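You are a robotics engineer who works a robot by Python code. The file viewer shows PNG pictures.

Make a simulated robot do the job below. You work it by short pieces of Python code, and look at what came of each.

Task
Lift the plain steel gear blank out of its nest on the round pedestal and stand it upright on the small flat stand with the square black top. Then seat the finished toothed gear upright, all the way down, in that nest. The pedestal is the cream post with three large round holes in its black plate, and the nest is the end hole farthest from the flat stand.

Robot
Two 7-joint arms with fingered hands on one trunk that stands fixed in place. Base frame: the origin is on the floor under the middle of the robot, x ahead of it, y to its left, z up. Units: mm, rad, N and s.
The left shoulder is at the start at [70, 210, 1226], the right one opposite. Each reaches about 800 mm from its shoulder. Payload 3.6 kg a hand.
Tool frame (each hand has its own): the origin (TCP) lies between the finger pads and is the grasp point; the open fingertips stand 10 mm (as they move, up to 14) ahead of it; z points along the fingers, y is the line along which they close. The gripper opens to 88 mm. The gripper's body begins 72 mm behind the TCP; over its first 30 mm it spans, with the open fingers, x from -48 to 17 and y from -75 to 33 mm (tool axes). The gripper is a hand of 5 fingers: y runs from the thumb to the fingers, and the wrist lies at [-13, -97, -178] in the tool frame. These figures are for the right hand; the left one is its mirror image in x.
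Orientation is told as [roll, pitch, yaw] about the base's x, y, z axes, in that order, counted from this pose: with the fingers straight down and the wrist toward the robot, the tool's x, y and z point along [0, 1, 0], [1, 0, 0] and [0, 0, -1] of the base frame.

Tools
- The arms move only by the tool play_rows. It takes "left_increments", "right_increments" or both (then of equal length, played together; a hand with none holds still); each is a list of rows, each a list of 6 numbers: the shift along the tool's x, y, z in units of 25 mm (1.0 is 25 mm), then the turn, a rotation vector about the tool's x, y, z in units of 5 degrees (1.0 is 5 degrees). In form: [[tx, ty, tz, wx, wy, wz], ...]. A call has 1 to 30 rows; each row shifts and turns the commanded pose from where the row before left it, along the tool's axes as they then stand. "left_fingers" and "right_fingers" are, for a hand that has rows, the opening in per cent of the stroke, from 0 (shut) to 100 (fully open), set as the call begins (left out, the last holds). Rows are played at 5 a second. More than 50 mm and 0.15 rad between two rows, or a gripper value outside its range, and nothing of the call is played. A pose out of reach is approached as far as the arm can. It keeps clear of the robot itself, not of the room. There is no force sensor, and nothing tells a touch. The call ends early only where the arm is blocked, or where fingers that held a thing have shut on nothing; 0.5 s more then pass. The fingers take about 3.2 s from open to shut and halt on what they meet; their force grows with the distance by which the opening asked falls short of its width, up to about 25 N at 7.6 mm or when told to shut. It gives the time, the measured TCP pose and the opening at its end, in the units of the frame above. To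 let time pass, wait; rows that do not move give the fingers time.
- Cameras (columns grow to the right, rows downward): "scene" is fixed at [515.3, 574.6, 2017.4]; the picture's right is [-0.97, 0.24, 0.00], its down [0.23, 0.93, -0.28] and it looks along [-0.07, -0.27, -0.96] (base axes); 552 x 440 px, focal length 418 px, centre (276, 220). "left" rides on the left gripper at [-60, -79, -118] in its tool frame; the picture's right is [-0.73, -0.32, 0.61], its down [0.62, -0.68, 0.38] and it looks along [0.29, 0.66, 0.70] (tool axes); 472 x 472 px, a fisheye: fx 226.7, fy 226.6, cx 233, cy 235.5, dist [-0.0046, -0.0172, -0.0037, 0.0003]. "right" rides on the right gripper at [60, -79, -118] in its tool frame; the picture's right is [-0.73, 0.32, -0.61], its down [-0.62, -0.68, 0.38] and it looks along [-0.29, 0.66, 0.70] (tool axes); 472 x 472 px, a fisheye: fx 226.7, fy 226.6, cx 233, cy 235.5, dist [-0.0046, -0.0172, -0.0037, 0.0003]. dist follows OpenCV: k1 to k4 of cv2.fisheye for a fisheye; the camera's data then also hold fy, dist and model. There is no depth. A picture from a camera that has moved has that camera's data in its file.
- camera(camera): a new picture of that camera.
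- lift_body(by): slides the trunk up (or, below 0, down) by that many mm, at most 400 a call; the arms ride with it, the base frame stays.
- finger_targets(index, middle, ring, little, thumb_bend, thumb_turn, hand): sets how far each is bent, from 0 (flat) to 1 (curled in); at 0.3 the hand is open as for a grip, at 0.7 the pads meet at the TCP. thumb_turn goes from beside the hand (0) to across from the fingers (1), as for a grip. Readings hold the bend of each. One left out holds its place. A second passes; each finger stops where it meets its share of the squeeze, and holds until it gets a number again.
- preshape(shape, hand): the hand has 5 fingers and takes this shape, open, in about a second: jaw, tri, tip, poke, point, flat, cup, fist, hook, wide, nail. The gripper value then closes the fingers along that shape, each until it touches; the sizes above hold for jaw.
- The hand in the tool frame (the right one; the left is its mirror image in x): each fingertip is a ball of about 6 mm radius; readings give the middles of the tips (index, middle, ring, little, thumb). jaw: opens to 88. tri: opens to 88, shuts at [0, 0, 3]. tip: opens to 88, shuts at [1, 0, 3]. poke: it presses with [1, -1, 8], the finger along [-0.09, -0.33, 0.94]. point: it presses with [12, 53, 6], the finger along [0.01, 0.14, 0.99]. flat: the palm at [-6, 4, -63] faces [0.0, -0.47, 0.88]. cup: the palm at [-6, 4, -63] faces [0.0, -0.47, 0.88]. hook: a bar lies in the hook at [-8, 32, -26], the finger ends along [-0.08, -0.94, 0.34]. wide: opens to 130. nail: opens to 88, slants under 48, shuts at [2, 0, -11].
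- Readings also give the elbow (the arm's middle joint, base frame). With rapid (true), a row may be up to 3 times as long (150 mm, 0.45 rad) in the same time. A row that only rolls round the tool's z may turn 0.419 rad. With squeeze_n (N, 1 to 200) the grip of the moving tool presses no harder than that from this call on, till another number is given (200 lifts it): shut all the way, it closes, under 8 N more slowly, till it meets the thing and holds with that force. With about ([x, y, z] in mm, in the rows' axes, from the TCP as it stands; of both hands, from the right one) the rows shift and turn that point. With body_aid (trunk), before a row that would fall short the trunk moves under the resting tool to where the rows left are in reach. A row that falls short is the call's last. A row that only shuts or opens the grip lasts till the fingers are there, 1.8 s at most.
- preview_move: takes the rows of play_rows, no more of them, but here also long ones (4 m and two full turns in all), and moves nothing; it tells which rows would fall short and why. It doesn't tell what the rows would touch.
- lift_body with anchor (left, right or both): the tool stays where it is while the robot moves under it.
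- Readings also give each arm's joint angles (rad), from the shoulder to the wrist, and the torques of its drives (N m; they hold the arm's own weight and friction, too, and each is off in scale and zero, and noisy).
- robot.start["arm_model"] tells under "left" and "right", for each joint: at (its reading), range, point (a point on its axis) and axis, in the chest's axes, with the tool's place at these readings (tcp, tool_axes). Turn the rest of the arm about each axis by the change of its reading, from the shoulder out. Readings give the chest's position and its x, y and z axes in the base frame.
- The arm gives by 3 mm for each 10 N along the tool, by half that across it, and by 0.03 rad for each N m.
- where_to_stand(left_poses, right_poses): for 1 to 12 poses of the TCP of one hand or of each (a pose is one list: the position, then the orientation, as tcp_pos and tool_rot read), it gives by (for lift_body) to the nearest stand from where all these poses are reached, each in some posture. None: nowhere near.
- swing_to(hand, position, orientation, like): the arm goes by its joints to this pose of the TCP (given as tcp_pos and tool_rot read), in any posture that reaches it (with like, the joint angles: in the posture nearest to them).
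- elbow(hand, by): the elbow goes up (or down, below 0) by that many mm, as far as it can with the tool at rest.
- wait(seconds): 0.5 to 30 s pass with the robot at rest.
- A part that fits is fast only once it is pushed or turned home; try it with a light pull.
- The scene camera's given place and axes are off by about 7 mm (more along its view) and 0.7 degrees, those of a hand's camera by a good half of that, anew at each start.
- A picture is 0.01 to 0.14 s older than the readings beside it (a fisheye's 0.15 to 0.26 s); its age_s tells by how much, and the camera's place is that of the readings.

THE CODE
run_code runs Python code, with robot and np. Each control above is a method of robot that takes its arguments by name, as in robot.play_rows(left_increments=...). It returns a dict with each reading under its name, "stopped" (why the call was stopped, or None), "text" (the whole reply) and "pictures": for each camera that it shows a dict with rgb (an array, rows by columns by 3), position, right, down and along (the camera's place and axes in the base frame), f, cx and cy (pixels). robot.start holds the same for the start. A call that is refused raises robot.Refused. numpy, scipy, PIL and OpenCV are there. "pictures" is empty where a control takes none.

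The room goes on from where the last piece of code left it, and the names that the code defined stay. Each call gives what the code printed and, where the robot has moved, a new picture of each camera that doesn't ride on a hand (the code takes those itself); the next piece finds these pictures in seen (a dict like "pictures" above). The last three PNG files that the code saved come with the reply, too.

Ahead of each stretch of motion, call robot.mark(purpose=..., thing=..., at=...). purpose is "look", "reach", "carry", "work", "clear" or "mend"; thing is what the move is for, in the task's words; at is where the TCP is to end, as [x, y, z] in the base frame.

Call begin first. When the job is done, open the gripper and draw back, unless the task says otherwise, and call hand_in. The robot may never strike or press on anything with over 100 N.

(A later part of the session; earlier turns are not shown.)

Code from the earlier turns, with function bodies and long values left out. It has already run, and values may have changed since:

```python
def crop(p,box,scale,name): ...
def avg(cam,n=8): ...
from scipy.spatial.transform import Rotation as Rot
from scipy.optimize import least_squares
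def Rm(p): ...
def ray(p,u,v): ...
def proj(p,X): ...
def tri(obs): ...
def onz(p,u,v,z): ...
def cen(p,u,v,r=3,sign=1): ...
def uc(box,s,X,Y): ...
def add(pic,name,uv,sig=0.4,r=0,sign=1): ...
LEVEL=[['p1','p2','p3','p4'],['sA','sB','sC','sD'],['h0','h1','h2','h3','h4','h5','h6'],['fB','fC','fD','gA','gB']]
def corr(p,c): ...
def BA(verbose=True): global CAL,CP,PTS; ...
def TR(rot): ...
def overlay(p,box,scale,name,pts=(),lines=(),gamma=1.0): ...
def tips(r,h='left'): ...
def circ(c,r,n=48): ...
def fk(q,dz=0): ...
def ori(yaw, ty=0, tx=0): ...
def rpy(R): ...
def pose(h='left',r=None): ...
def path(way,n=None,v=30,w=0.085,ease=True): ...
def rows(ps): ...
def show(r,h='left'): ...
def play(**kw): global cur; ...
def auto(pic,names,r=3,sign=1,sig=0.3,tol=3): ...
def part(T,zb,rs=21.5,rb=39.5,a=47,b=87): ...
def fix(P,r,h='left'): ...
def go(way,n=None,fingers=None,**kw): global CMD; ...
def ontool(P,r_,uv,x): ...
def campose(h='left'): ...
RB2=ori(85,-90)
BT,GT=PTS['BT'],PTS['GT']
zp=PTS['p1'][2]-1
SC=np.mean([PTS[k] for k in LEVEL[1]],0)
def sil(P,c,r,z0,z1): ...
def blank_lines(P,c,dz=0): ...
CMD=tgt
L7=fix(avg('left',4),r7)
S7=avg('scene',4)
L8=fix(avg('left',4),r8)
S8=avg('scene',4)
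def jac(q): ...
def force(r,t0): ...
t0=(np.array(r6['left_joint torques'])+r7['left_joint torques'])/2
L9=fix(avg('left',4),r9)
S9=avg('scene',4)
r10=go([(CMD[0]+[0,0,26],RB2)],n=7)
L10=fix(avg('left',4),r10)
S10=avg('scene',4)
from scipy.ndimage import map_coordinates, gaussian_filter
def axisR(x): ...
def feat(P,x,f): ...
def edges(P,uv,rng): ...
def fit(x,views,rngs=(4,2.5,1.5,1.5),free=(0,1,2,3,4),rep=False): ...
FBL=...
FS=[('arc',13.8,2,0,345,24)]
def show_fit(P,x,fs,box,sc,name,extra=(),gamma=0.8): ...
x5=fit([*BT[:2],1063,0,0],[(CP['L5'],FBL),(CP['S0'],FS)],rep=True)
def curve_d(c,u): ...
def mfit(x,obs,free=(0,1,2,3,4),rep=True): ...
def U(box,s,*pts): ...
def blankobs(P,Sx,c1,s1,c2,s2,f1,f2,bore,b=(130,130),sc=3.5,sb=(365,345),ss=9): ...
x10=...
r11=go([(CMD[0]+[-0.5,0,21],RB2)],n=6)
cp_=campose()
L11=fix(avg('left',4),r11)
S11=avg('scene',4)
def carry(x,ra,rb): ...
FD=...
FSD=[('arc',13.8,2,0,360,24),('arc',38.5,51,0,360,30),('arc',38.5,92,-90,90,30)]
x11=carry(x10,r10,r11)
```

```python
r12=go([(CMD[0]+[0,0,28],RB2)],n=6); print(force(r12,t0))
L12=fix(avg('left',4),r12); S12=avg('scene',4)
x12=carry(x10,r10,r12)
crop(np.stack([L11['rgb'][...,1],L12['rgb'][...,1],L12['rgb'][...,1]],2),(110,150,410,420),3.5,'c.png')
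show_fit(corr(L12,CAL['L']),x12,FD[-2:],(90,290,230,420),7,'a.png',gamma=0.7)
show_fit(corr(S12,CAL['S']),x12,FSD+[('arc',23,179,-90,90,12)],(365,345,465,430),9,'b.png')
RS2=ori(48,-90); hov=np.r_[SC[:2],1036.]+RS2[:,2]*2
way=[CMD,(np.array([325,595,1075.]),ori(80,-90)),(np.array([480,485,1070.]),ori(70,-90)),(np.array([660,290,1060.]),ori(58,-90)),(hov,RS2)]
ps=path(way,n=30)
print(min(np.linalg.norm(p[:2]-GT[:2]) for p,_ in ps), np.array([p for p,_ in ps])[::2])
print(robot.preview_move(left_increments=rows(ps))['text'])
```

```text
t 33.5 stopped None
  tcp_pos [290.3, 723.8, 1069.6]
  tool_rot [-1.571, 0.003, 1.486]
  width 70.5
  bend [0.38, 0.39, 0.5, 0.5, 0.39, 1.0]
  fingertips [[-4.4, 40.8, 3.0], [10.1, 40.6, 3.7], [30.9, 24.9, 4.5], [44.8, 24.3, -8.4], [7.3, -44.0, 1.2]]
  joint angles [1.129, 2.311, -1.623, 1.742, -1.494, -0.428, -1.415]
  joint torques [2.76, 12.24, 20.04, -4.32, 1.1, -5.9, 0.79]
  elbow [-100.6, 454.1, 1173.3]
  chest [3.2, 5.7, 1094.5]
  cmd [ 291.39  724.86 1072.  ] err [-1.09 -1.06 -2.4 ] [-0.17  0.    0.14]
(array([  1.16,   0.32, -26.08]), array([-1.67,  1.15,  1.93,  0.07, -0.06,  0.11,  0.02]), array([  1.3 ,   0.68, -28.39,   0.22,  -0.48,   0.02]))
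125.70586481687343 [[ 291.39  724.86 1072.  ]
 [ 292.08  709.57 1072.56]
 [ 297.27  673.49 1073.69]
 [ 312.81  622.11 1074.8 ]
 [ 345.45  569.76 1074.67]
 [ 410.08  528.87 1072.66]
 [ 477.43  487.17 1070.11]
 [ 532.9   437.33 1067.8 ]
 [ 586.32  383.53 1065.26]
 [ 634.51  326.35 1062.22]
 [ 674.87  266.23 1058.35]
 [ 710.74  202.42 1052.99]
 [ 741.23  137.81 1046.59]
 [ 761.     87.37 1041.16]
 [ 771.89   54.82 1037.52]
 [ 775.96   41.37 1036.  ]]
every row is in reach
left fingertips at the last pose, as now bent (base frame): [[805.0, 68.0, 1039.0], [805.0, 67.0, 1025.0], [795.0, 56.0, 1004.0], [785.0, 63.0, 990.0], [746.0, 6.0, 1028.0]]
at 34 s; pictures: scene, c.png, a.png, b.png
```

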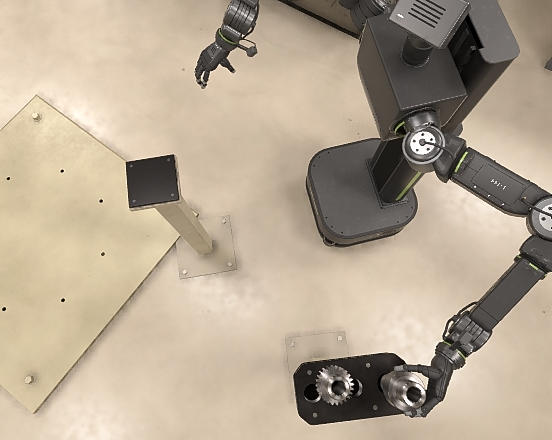

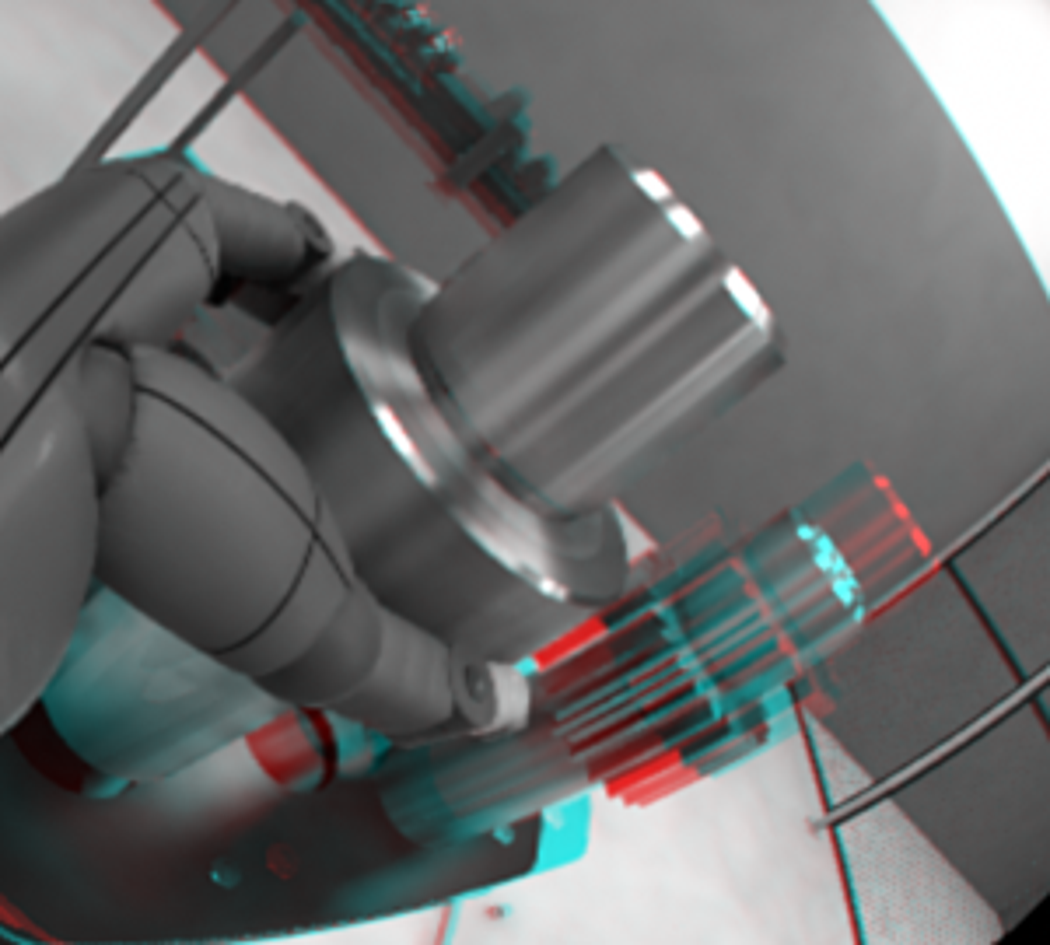

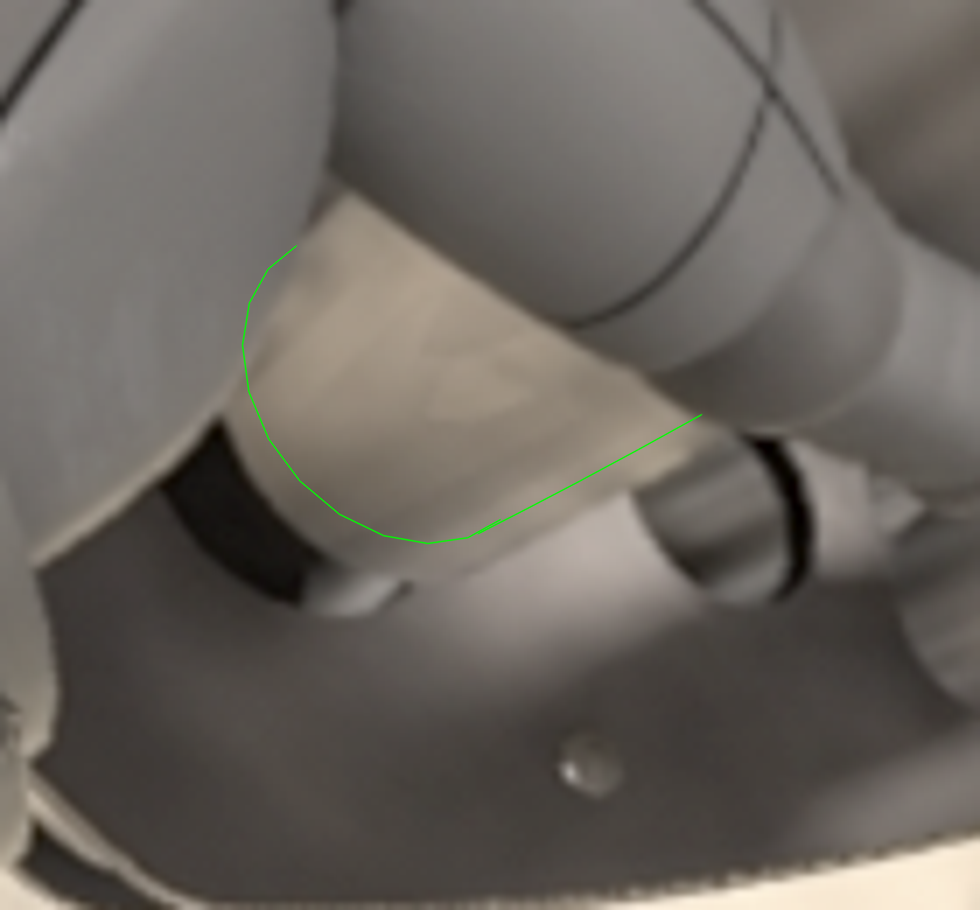

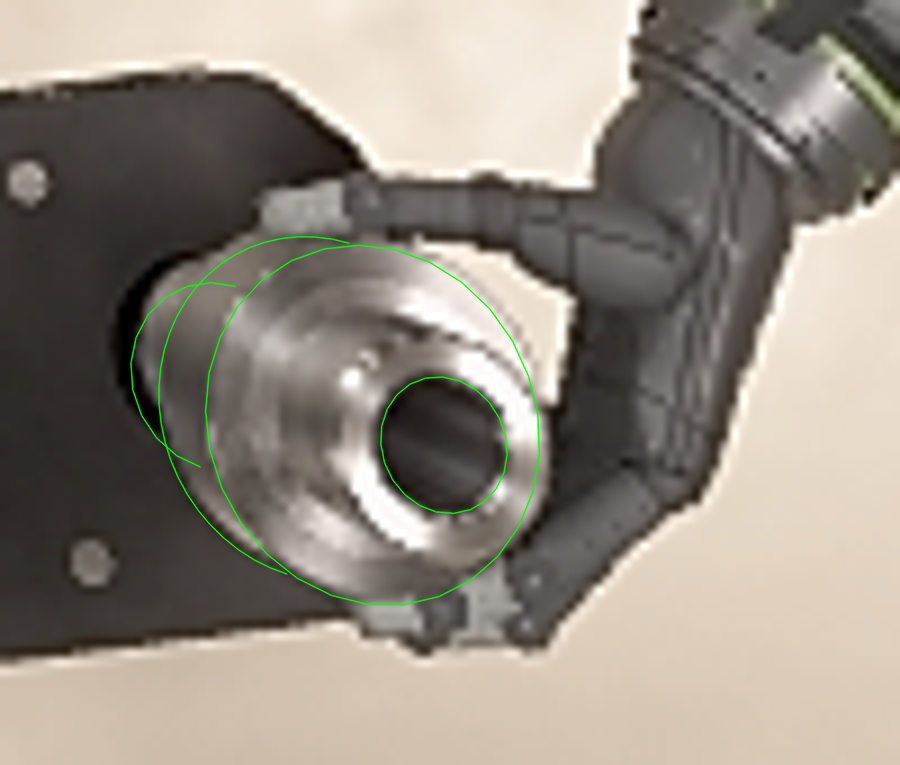

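```python
P=corr(L12,CAL['L']); Sx=corr(S12,CAL['S'])
ob=blankobs(P,Sx,(536,213),[(470,270),(400,331)],(715,426),[(640,488)],[(250,350),(215,385)],[(500,686)],(444,444))
ob+=[(P,('arc',23,177.5,-100,100,40),U((90,290),7,(222,420),(255,490),(320,555),(380,577))),(P,('sil',23,120,180,1,10),U((90,290),7,(500,557),(640,485),(680,462))),
     (Sx,('arc',23,177.5,-120,120,40),U((365,345),9,(138,335),(150,290),(185,262),(147,385)))]
x12=mfit(x12,ob)
lev=axisR(x12).T@pose()[1]      # hand attitude in which the blank is upright
Rz=lambda d:Rot.from_euler('z',d,degrees=True).as_matrix()
RS2=Rz(48-85)@lev; print(rpy(RS2))
bot_t=pose()[1].T@(x12[:3]-axisR(x12)[:,2]*180-pose()[0]); print('foot in tool',bot_t)
hov=np.r_[SC[:2],SC[2]+28]-RS2@bot_t
r13=go([(np.array([325,595,1075.]),ori(80,-90)),(np.array([480,485,1070.]),ori(70,-90)),(np.array([660,290,1060.]),Rz(58-85)@lev),(hov,RS2)],n=30)
cp_=campose(); print(cp_[0],rpy(cp_[1]))
L13=fix(avg('left',6),r13); S13=avg('scene',4); R13=fix(avg('right',6),r13,'right')
x13=carry(x12,r12,r13); print(x13)
FR=FD[:5]+[('sil',23,93,178,1,5),('sil',23,93,178,-1,5),('arc',23,177.5,-90,90,12)]
overlay(corr(L13,CAL['L']),(60,170,380,470),3.2,'a.png',pts=[PTS[k] for k in LEVEL[1]],lines=[feat(corr(L13,CAL['L']),x13,f) for f in FR],gamma=0.8)
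overlay(corr(R13,CAL['R']),(110,0,260,140),7,'b.png',pts=[PTS[k] for k in LEVEL[1]],lines=[feat(corr(R13,CAL['R']),x13,f) for f in FR],gamma=0.8)
show_fit(corr(S13,CAL['S']),x13,FSD+FR[-3:],(95,140,205,230),9,'c.png')
```

```text
res [-0.5 -0.1  0.2  0.7 -0.3 -0.4 -0.5  0.2  0.1  3.3  0.2 -0.1  0.5  0.2  0.1 -0.6  0.1 -0.5 -0.5  0.6  0.7  0.2  0.7]
top [ 286.49  723.87 1136.  ] lean of top toward x,y (deg) [-0.42  1.45] bottom [287.79 719.3  956.07]
[-1.56 -0.02  0.84]
foot in tool [113.55  -4.35  -2.14]
t 40.6 stopped None
  tcp_pos [777.1, 35.7, 1032.6]
  tool_rot [-1.558, -0.017, 0.836]
  width 70.5
  bend [0.38, 0.39, 0.5, 0.5, 0.39, 1.0]
  fingertips [[-4.4, 40.8, 3.0], [10.1, 40.6, 3.7], [30.9, 24.9, 4.5], [44.8, 24.3, -8.4], [7.3, -44.0, 1.2]]
  joint angles [1.623, 0.318, -1.909, 1.22, -0.124, -0.824, -2.763]
  joint torques [33.36, 0.8, 16.67, -4.05, -3.4, -2.28, 0.79]
  elbow [369.8, 278.1, 1103.0]
  chest [8.2, -0.2, 1096.6]
  cmd [ 778.11   41.99 1034.33] err [-1.01 -6.29 -1.73] [-0.06  0.33 -0.23]
[ 779.72   34.47 1032.29] [-1.56 -0.02  0.83]
[ 773.86   36.5  1099.03   -0.      0.01]
at 41 s; pictures: scene, a.png, b.png, c.png
```

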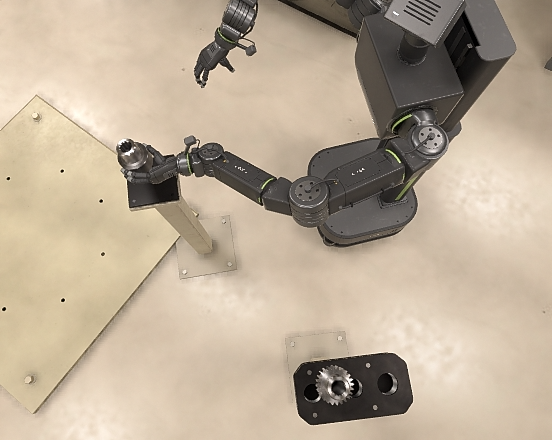

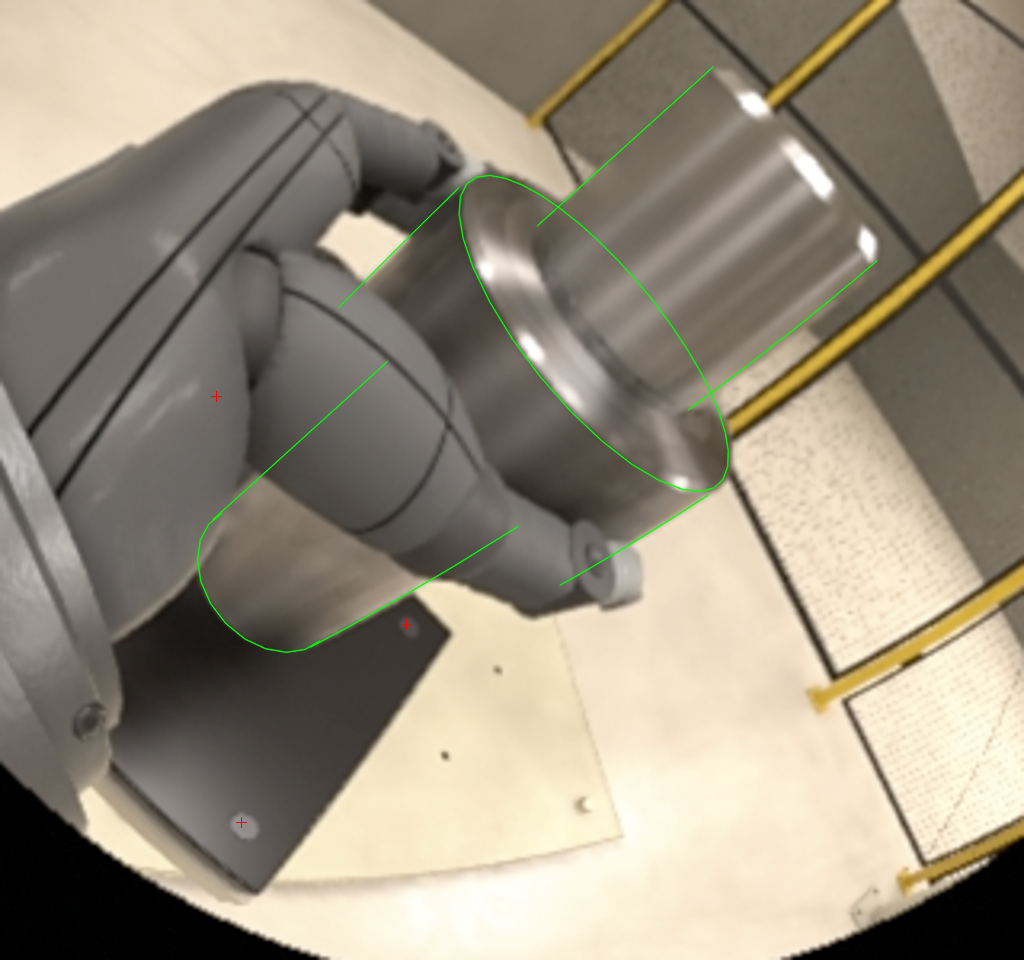

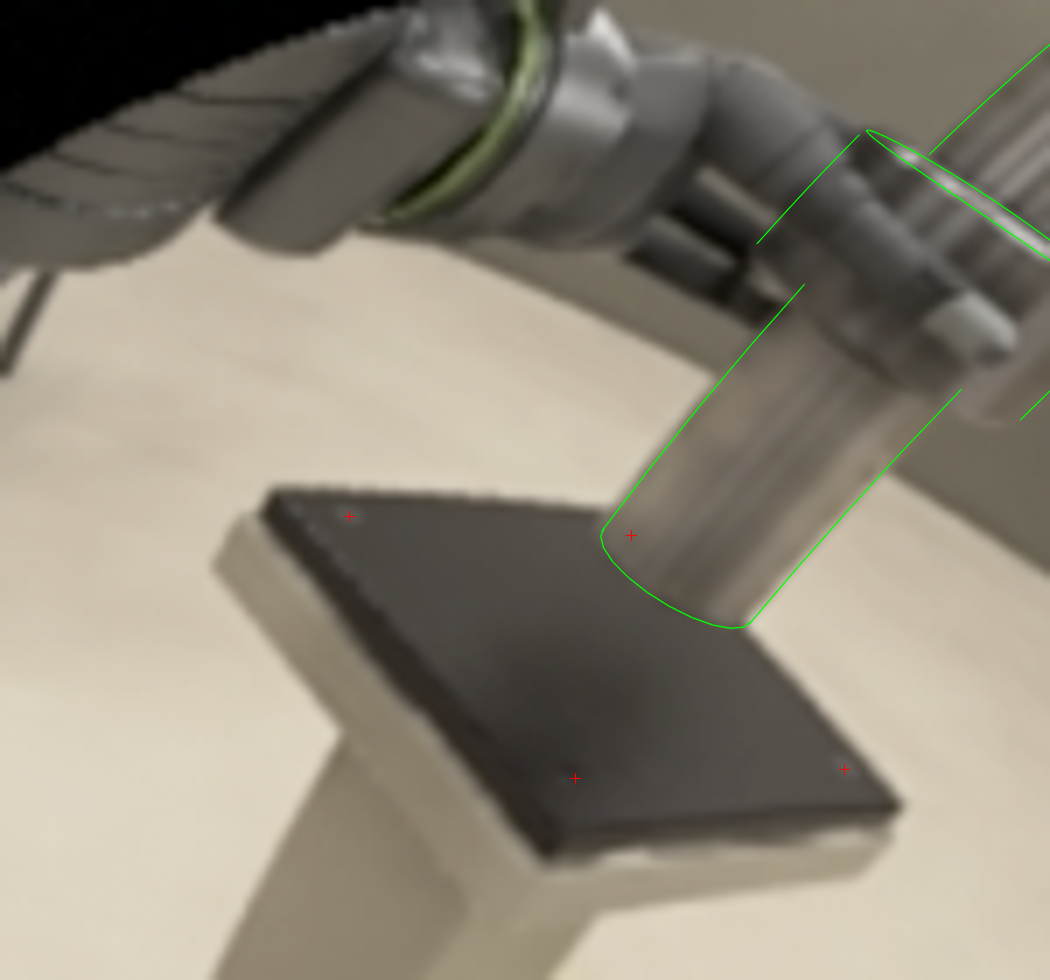

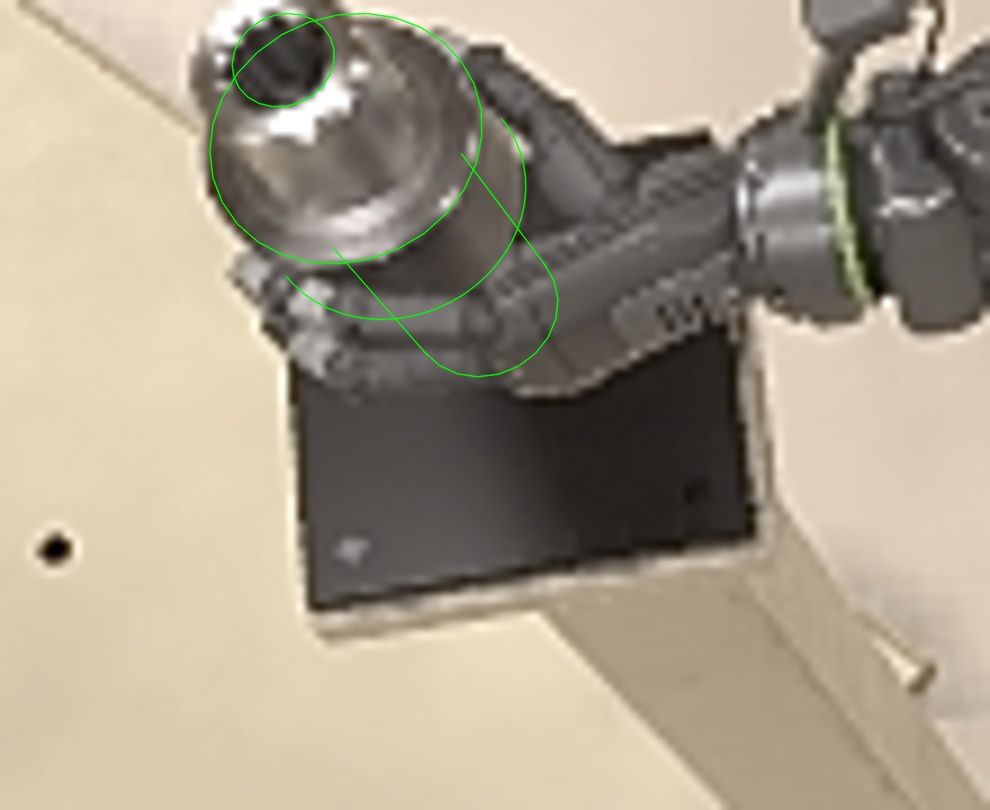

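```python
t13=np.array(r13['left_joint torques'])
steps=np.cumsum([0,2,4,5,5,4,3,2,2,2,1.5,1.5,1])
ps=[(CMD[0]+[0,0,-s_],CMD[1]) for s_ in steps]
r14=play(left_increments=rows(ps)); CMD=ps[-1]; show(r14); print(CMD[0],force(r14,t13))
cp_=campose(); print(cp_[0],rpy(cp_[1]))
L14=fix(avg('left',4),r14); R14=fix(avg('right',4),r13,'right')
x14=np.r_[x13[:2],SC[2]-0.5+180,0,0]
overlay(corr(L14,CAL['L']),(60,170,380,470),3.2,'a.png',pts=[PTS[k] for k in LEVEL[1]],lines=[feat(corr(L14,CAL['L']),x14,f) for f in FR],gamma=0.8)
overlay(corr(R14,CAL['R']),(130,0,300,140),6,'b.png',pts=[PTS[k] for k in LEVEL[1]],lines=[feat(corr(R14,CAL['R']),x14,f) for f in FR],gamma=0.8)
overlay(corr(S13,CAL['S']),(360,355,420,415),15,'c.png',lines=[circ([*BT[:2],zp],24.5)],gamma=0.5)
```

```text
t 43.5 stopped None
  tcp_pos [777.9, 37.7, 1004.5]
  tool_rot [-1.558, -0.02, 0.834]
  width 70.5
  bend [0.38, 0.39, 0.5, 0.51, 0.39, 1.0]
  fingertips [[-4.4, 40.8, 3.0], [10.1, 40.6, 3.7], [31.0, 23.6, 4.8], [44.7, 23.9, -8.4], [4.5, -43.9, 1.1]]
  joint angles [1.562, 0.302, -1.915, 1.175, -0.202, -0.82, -2.707]
  joint torques [26.63, -0.87, 12.57, -3.02, -2.28, -1.63, 0.65]
  elbow [372.1, 274.0, 1085.1]
  chest [7.4, -0.8, 1096.3]
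[ 778.11   41.99 1001.33] (array([ 2.53, -1.  ,  9.26]), array([-0.01, -1.95, -0.49, -0.17,  0.09, -0.09,  0.13]), array([ 0.42,  1.22,  9.86,  0.17,  0.15, -0.36]))
[ 779.28   36.78 1002.63] [-1.56 -0.02  0.83]
at 43 s; pictures: scene, a.png, b.png, c.png
```

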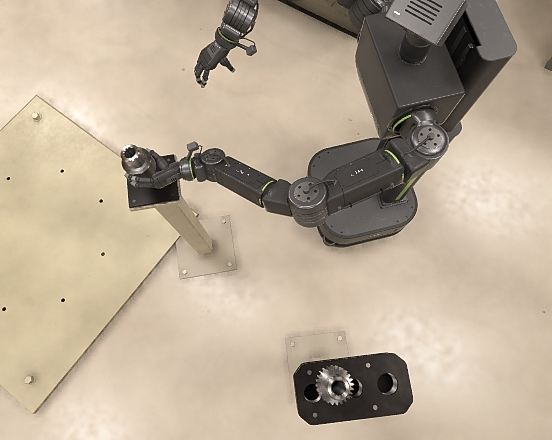

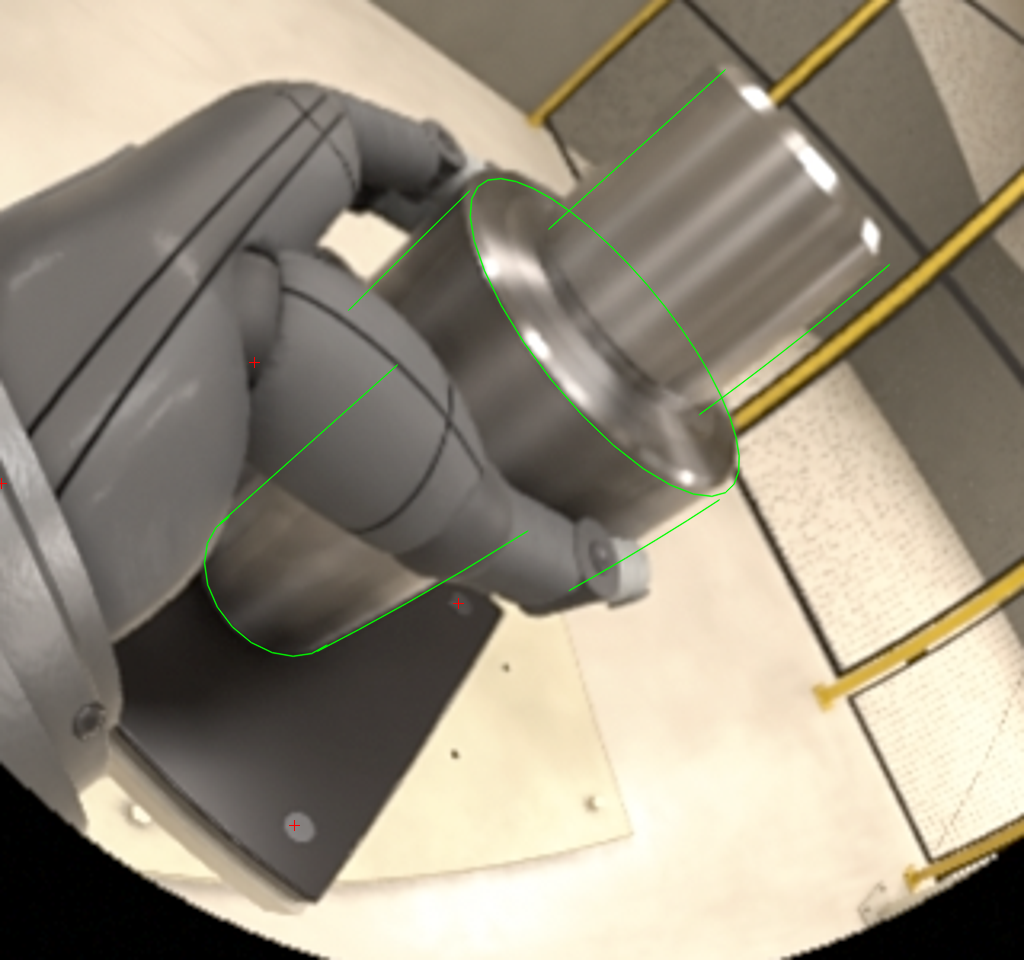

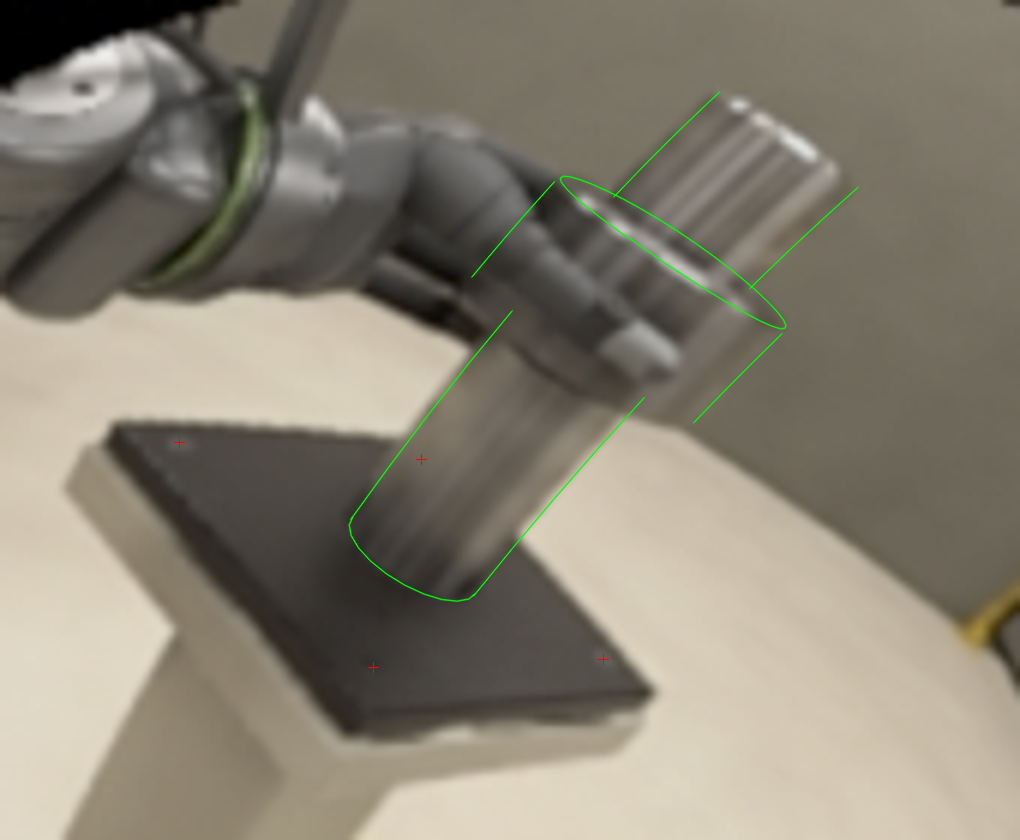

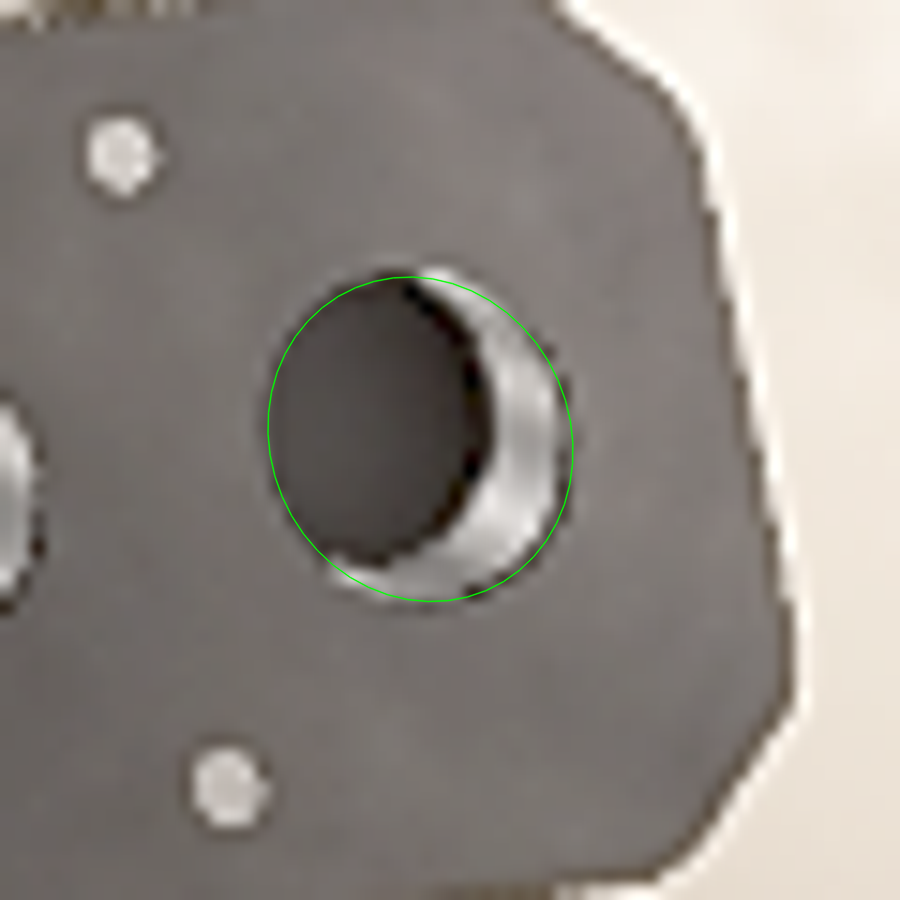

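```python
r15=go([(CMD[0]+[0.5,-2,-8],CMD[1])],n=5); print(force(r15,t13))
cp_=campose(); print(cp_[0],rpy(cp_[1]))
R15=fix(avg('right',4),r13,'right');S15=avg('scene',4)
overlay(corr(R15,CAL['R']),(130,0,300,140),6,'b.png',pts=[PTS[k] for k in LEVEL[1]],lines=[feat(corr(R15,CAL['R']),x14,f) for f in FR],gamma=0.8)
show_fit(corr(S15,CAL['S']),x14,FSD+FR[-3:],(95,130,205,220),8,'c.png')
```

```text
t 44.7 stopped None
  tcp_pos [777.0, 37.0, 1001.0]
  tool_rot [-1.565, -0.035, 0.836]
  width 70.4
  bend [0.38, 0.39, 0.51, 0.51, 0.39, 1.0]
  fingertips [[-6.0, 41.1, 2.6], [8.8, 40.0, 4.4], [29.4, 24.2, 3.5], [42.3, 22.6, -6.7], [2.1, -44.4, 2.0]]
  joint angles [1.548, 0.291, -1.916, 1.154, -0.227, -0.82, -2.695]
  joint torques [16.73, -2.94, 6.77, -0.1, -0.62, 0.09, 0.48]
  elbow [370.7, 272.0, 1076.7]
  chest [3.9, 0.9, 1096.4]
  cmd [778.61  39.99 993.33] err [-1.61 -2.99  7.67] [ 0.44 -0.65 -0.24]
(array([ 5.4 ,  0.07, 24.2 ]), array([ 0.89, -2.85, -0.83,  0.12,  0.28, -0.07,  0.42]), array([ 3.55,  3.01, 24.28,  0.43,  0.04, -0.47]))
[ 778.     37.58 1001.23] [-1.56 -0.03  0.84]
at 45 s; pictures: scene, b.png, c.png
```

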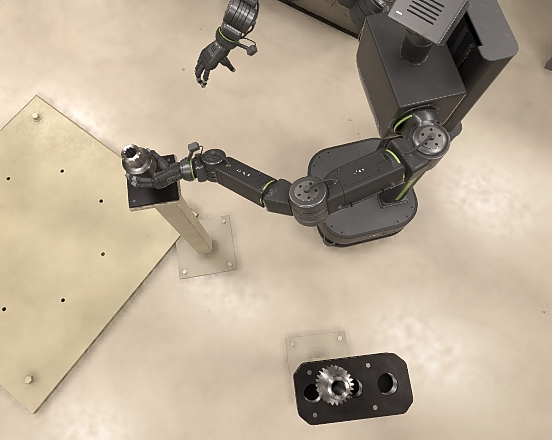

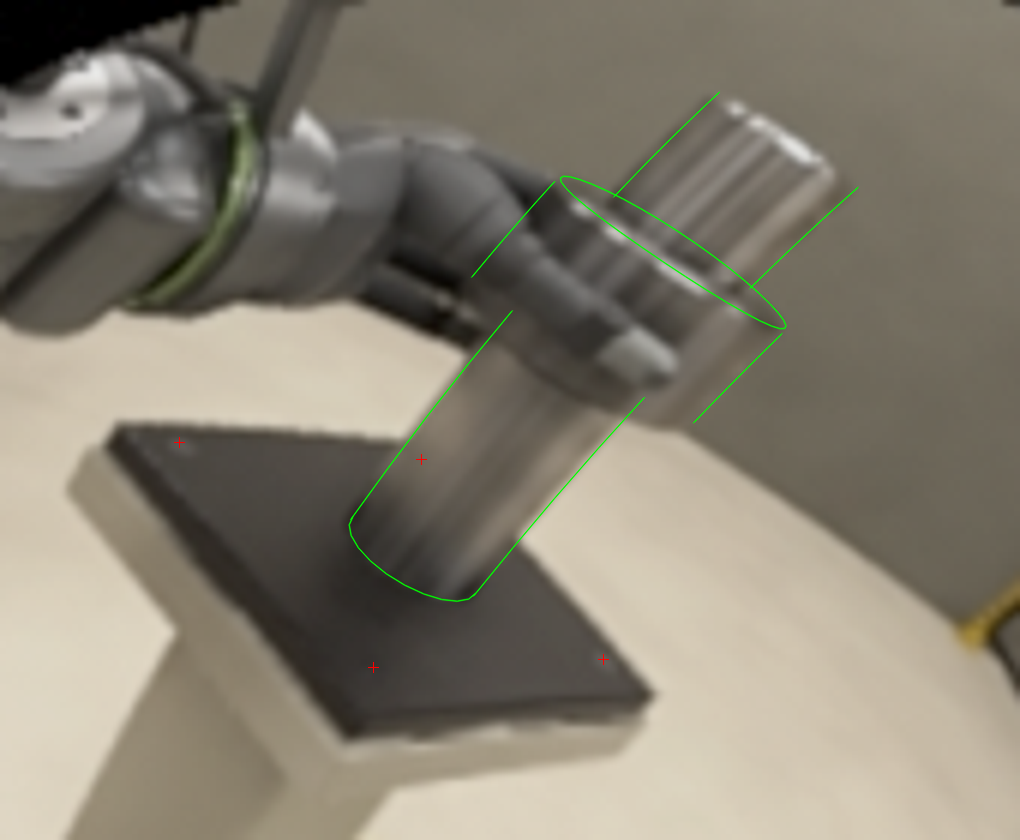

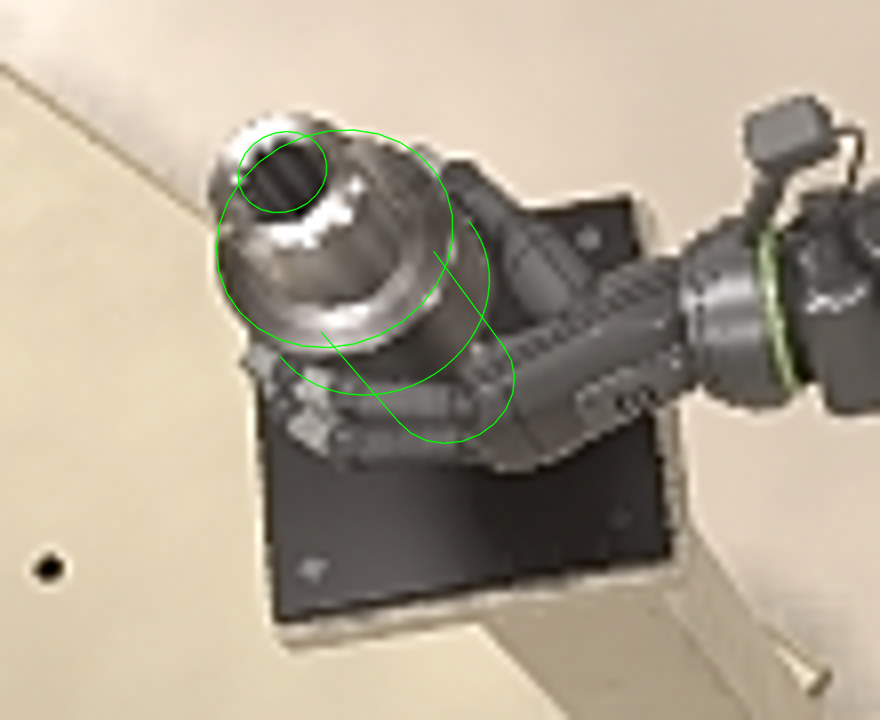

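```python
back=CMD[0]-CMD[1][:,2]*90
robot.mark(purpose='clear',thing='plain steel gear blank',at=[float(x) for x in back])
tgt=(CMD[0]+[-0.5,-1,-3],CMD[1])
r16=play(left_increments=rows(path([CMD,tgt],n=2))+[[0]*6]*6,left_fingers=90); CMD=tgt; show(r16); print(CMD[0])
L16=fix(avg('left',4),r16);R16=fix(avg('right',4),r16,'right');S16=avg('scene',4)
overlay(corr(L16,CAL['L']),(60,170,380,470),3,'a.png',lines=[feat(corr(L16,CAL['L']),x14,f) for f in FR],gamma=0.8)
overlay(corr(R16,CAL['R']),(130,0,300,140),6,'b.png',pts=[PTS[k] for k in LEVEL[1]],lines=[feat(corr(R16,CAL['R']),x14,f) for f in FR],gamma=0.8)
show_fit(corr(S16,CAL['S']),x14,FSD,(95,130,205,220),8,'c.png')
```

```text
t 47.2 stopped None
  tcp_pos [777.5, 35.5, 987.9]
  tool_rot [-1.558, -0.021, 0.84]
  width 117.7
  bend [0.19, 0.2, 0.18, 0.07, 0.0, 1.0]
  fingertips [[-5.6, 63.7, -6.5], [9.1, 64.6, -6.4], [23.3, 65.1, -9.2], [36.9, 61.1, -26.7], [-0.5, -64.9, -8.5]]
  joint angles [1.524, 0.283, -1.918, 1.134, -0.241, -0.819, -2.677]
  joint torques [15.52, 0.45, 5.31, -1.09, -0.56, -0.33, 0.02]
  elbow [372.4, 274.2, 1072.7]
  chest [3.9, -0.2, 1096.3]
[778.11  38.99 990.33]
at 47 s; pictures: scene, a.png, b.png, c.png
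```

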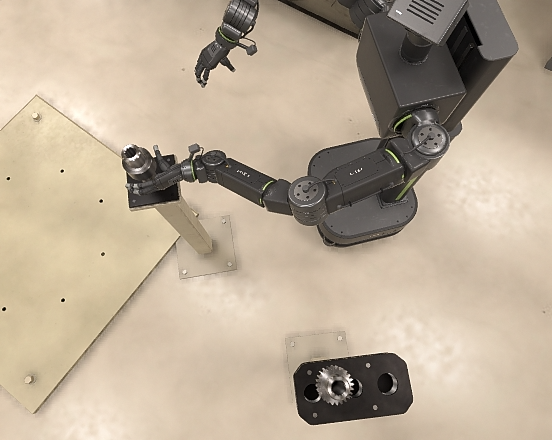

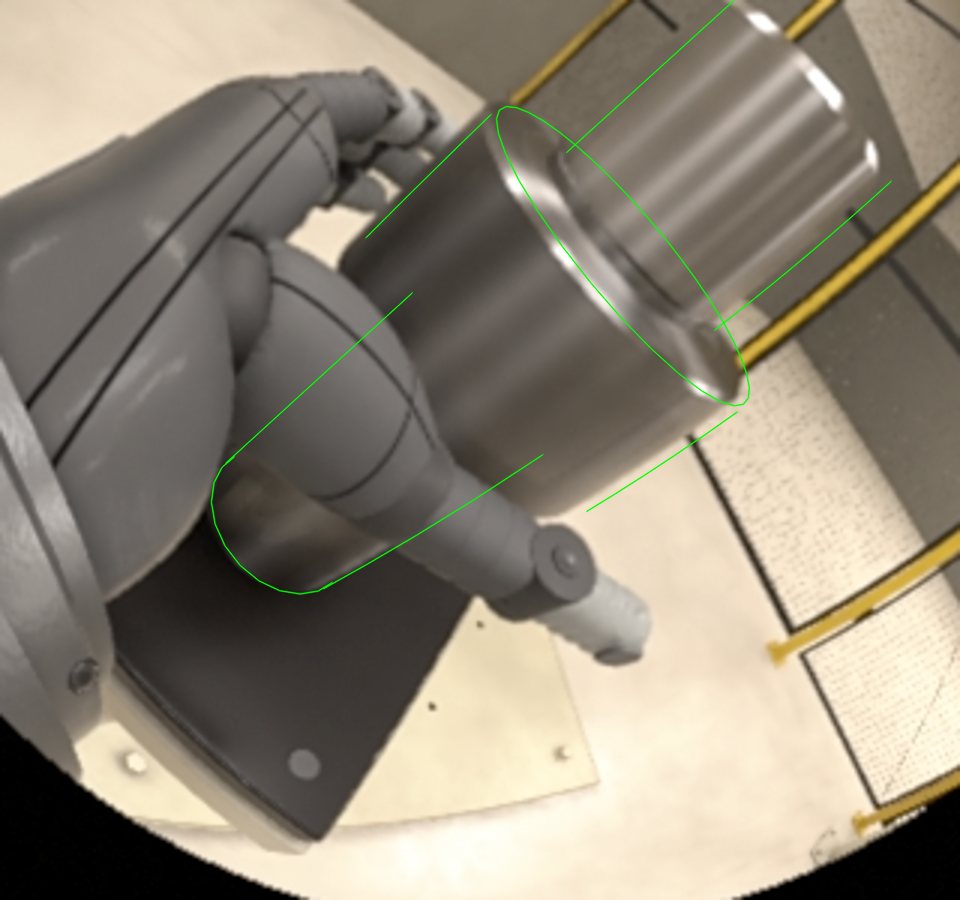

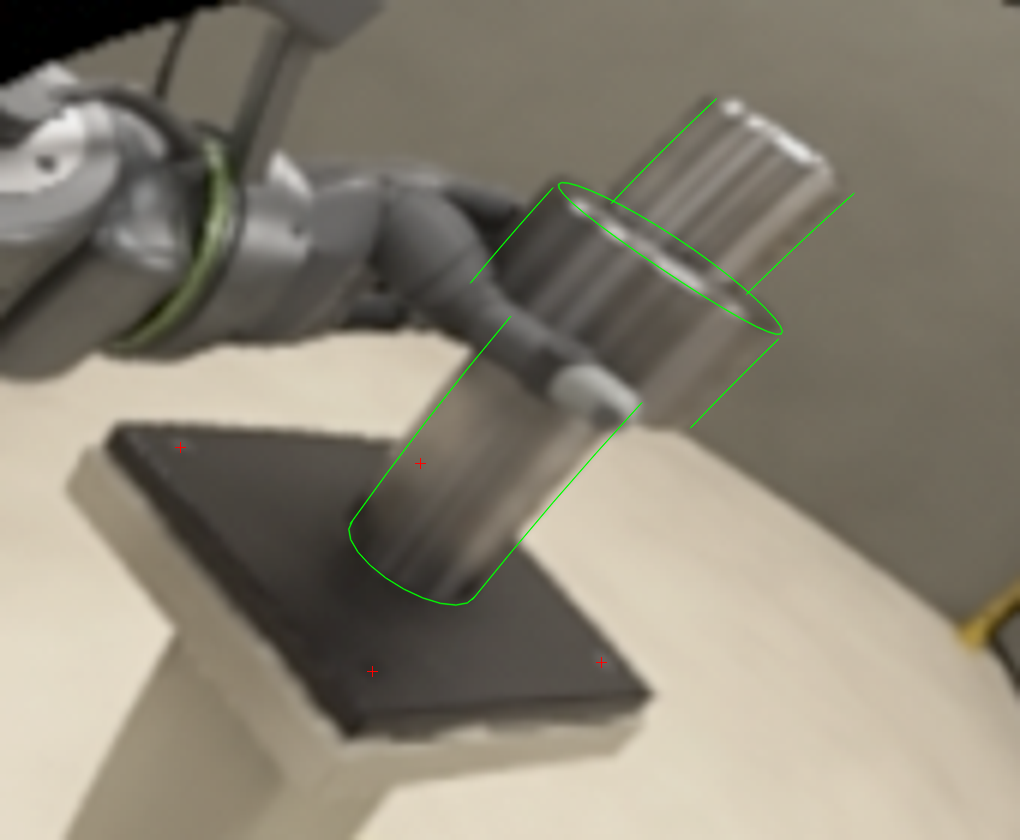

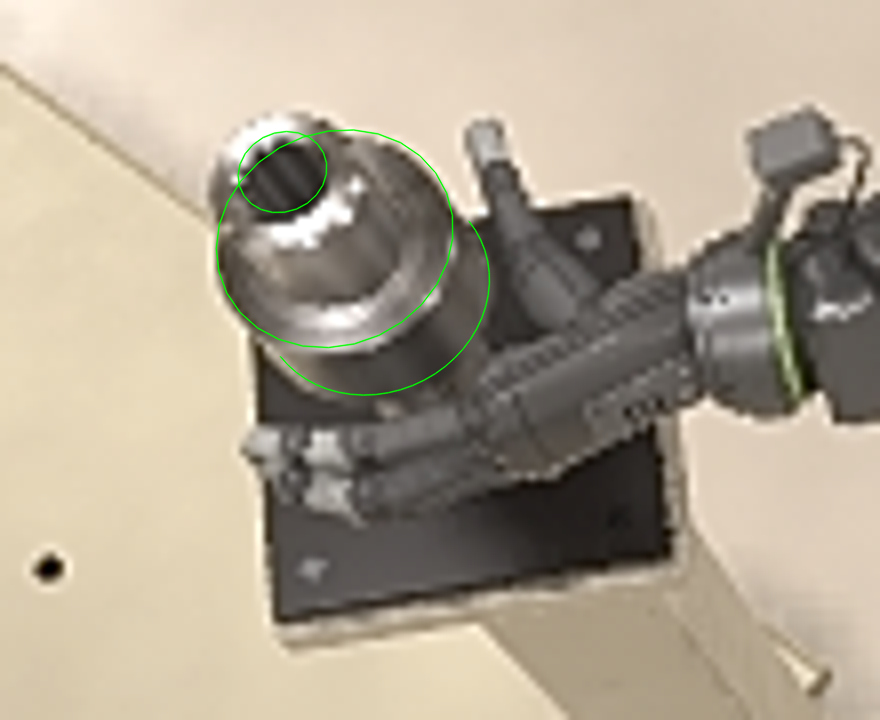

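```python
RG=ori(90,-90); gg=np.array([*GT[:2],1036.5])+RG[:,2]*2.5; preg=gg-RG[:,2]*68
back=CMD[0]-CMD[1][:,2]*80+[0,0,5]
way=[CMD,(back,CMD[1]),(np.array([620,290,1020.]),ori(58,-90)),(np.array([480,455,1036.]),ori(74,-90)),(np.array([358,570,1038.]),ori(88,-90)),(preg,RG)]
ps=path(way,n=30)
HP=np.array([[0,65,-6],[0,-65,-8],[0,55,-30],[0,-48,-35],[0,28,-57],[0,0,-63]])
print([round(min(np.linalg.norm((p+HP@R_.T)[:,:2]-GT[:2],axis=1))-46) for p,R_ in ps])
print([round(min(np.linalg.norm((p+HP@R_.T)[:,:2]-[774,38],axis=1))-46) for p,R_ in ps][:10])
print(max(np.linalg.norm(r_[:3]) for r_ in rows(ps))*25)
print(robot.preview_move(left_increments=rows(ps))['text'])
```

```text
[623, 620, 612, 599, 582, 561, 536, 506, 472, 437, 402, 367, 334, 301, 268, 236, 205, 171, 139, 109, 82, 60, 49, 42, 31, 26, 28, 35, 42, 48, 51]
[9, 12, 18, 25, 35, 50, 67, 88, 112, 139]
39.480444714096826
every row is in reach
left fingertips at the last pose, as now bent (base frame): [[352.0, 744.0, 1040.0], [354.0, 745.0, 1026.0], [351.0, 745.0, 1012.0], [333.0, 741.0, 998.0], [351.0, 615.0, 1035.0]]
at 47 s; pictures: scene
```

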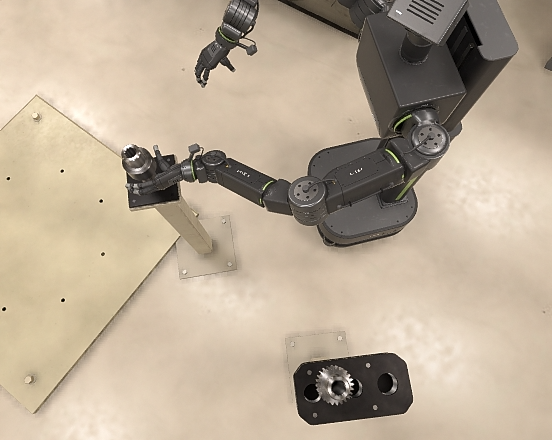

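```python
preg=gg-RG[:,2]*78
way=[(back,CMD[1]),(np.array([615,290,1020.]),ori(58,-90)),(np.array([470,455,1036.]),ori(75,-90)),(np.array([340,575,1038.]),ori(89,-90)),(preg,RG)]
pv=robot.preview_move(left_increments=rows(path([CMD]+way,n=30)))['text']; print(pv)
if 'every row' in pv:
    robot.mark(purpose='reach',thing='finished toothed gear',at=[float(x) for x in gg])
    r17=go(way,n=30)
    cp_=campose(); print(cp_[0],rpy(cp_[1]))
    L17=fix(avg('left',6),r17);S17=avg('scene',4)
    xg=np.r_[GT[:2],1112.5,0,0]
    P=corr(L17,CAL['L'])
    overlay(P,(90,180,410,470),3.2,'a.png',pts=[PTS[k] for k in LEVEL[0]],lines=[feat(P,xg,f) for f in FR],gamma=0.8)
```

```text
every row is in reach
left fingertips at the last pose, as now bent (base frame): [[342.0, 744.0, 1041.0], [343.0, 745.0, 1027.0], [340.0, 745.0, 1013.0], [322.0, 741.0, 998.0], [341.0, 615.0, 1035.0]]
t 54.3 stopped None
  tcp_pos [348.3, 680.9, 1034.6]
  tool_rot [-1.571, 0.001, 1.568]
  width 117.7
  bend [0.19, 0.2, 0.18, 0.07, 0.0, 1.0]
  fingertips [[-5.6, 63.7, -6.5], [9.1, 64.6, -6.4], [23.3, 65.1, -9.2], [36.9, 61.1, -26.7], [-0.5, -64.9, -8.5]]
  joint angles [1.426, 2.199, -1.761, 1.913, -0.73, -0.469, -2.377]
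  joint torques [-1.32, 1.53, 6.88, 0.11, -0.22, -0.62, -0.07]
  elbow [-86.3, 478.1, 1114.1]
  chest [0.9, 0.5, 1097.3]
  cmd [ 349.65  680.62 1036.5 ] err [-1.35  0.28 -1.9 ] [-0.06 -0.01 -0.16]
[ 351.26  678.85 1035.35] [-1.57 -0.    1.57]
at 54 s; pictures: scene, a.png
```

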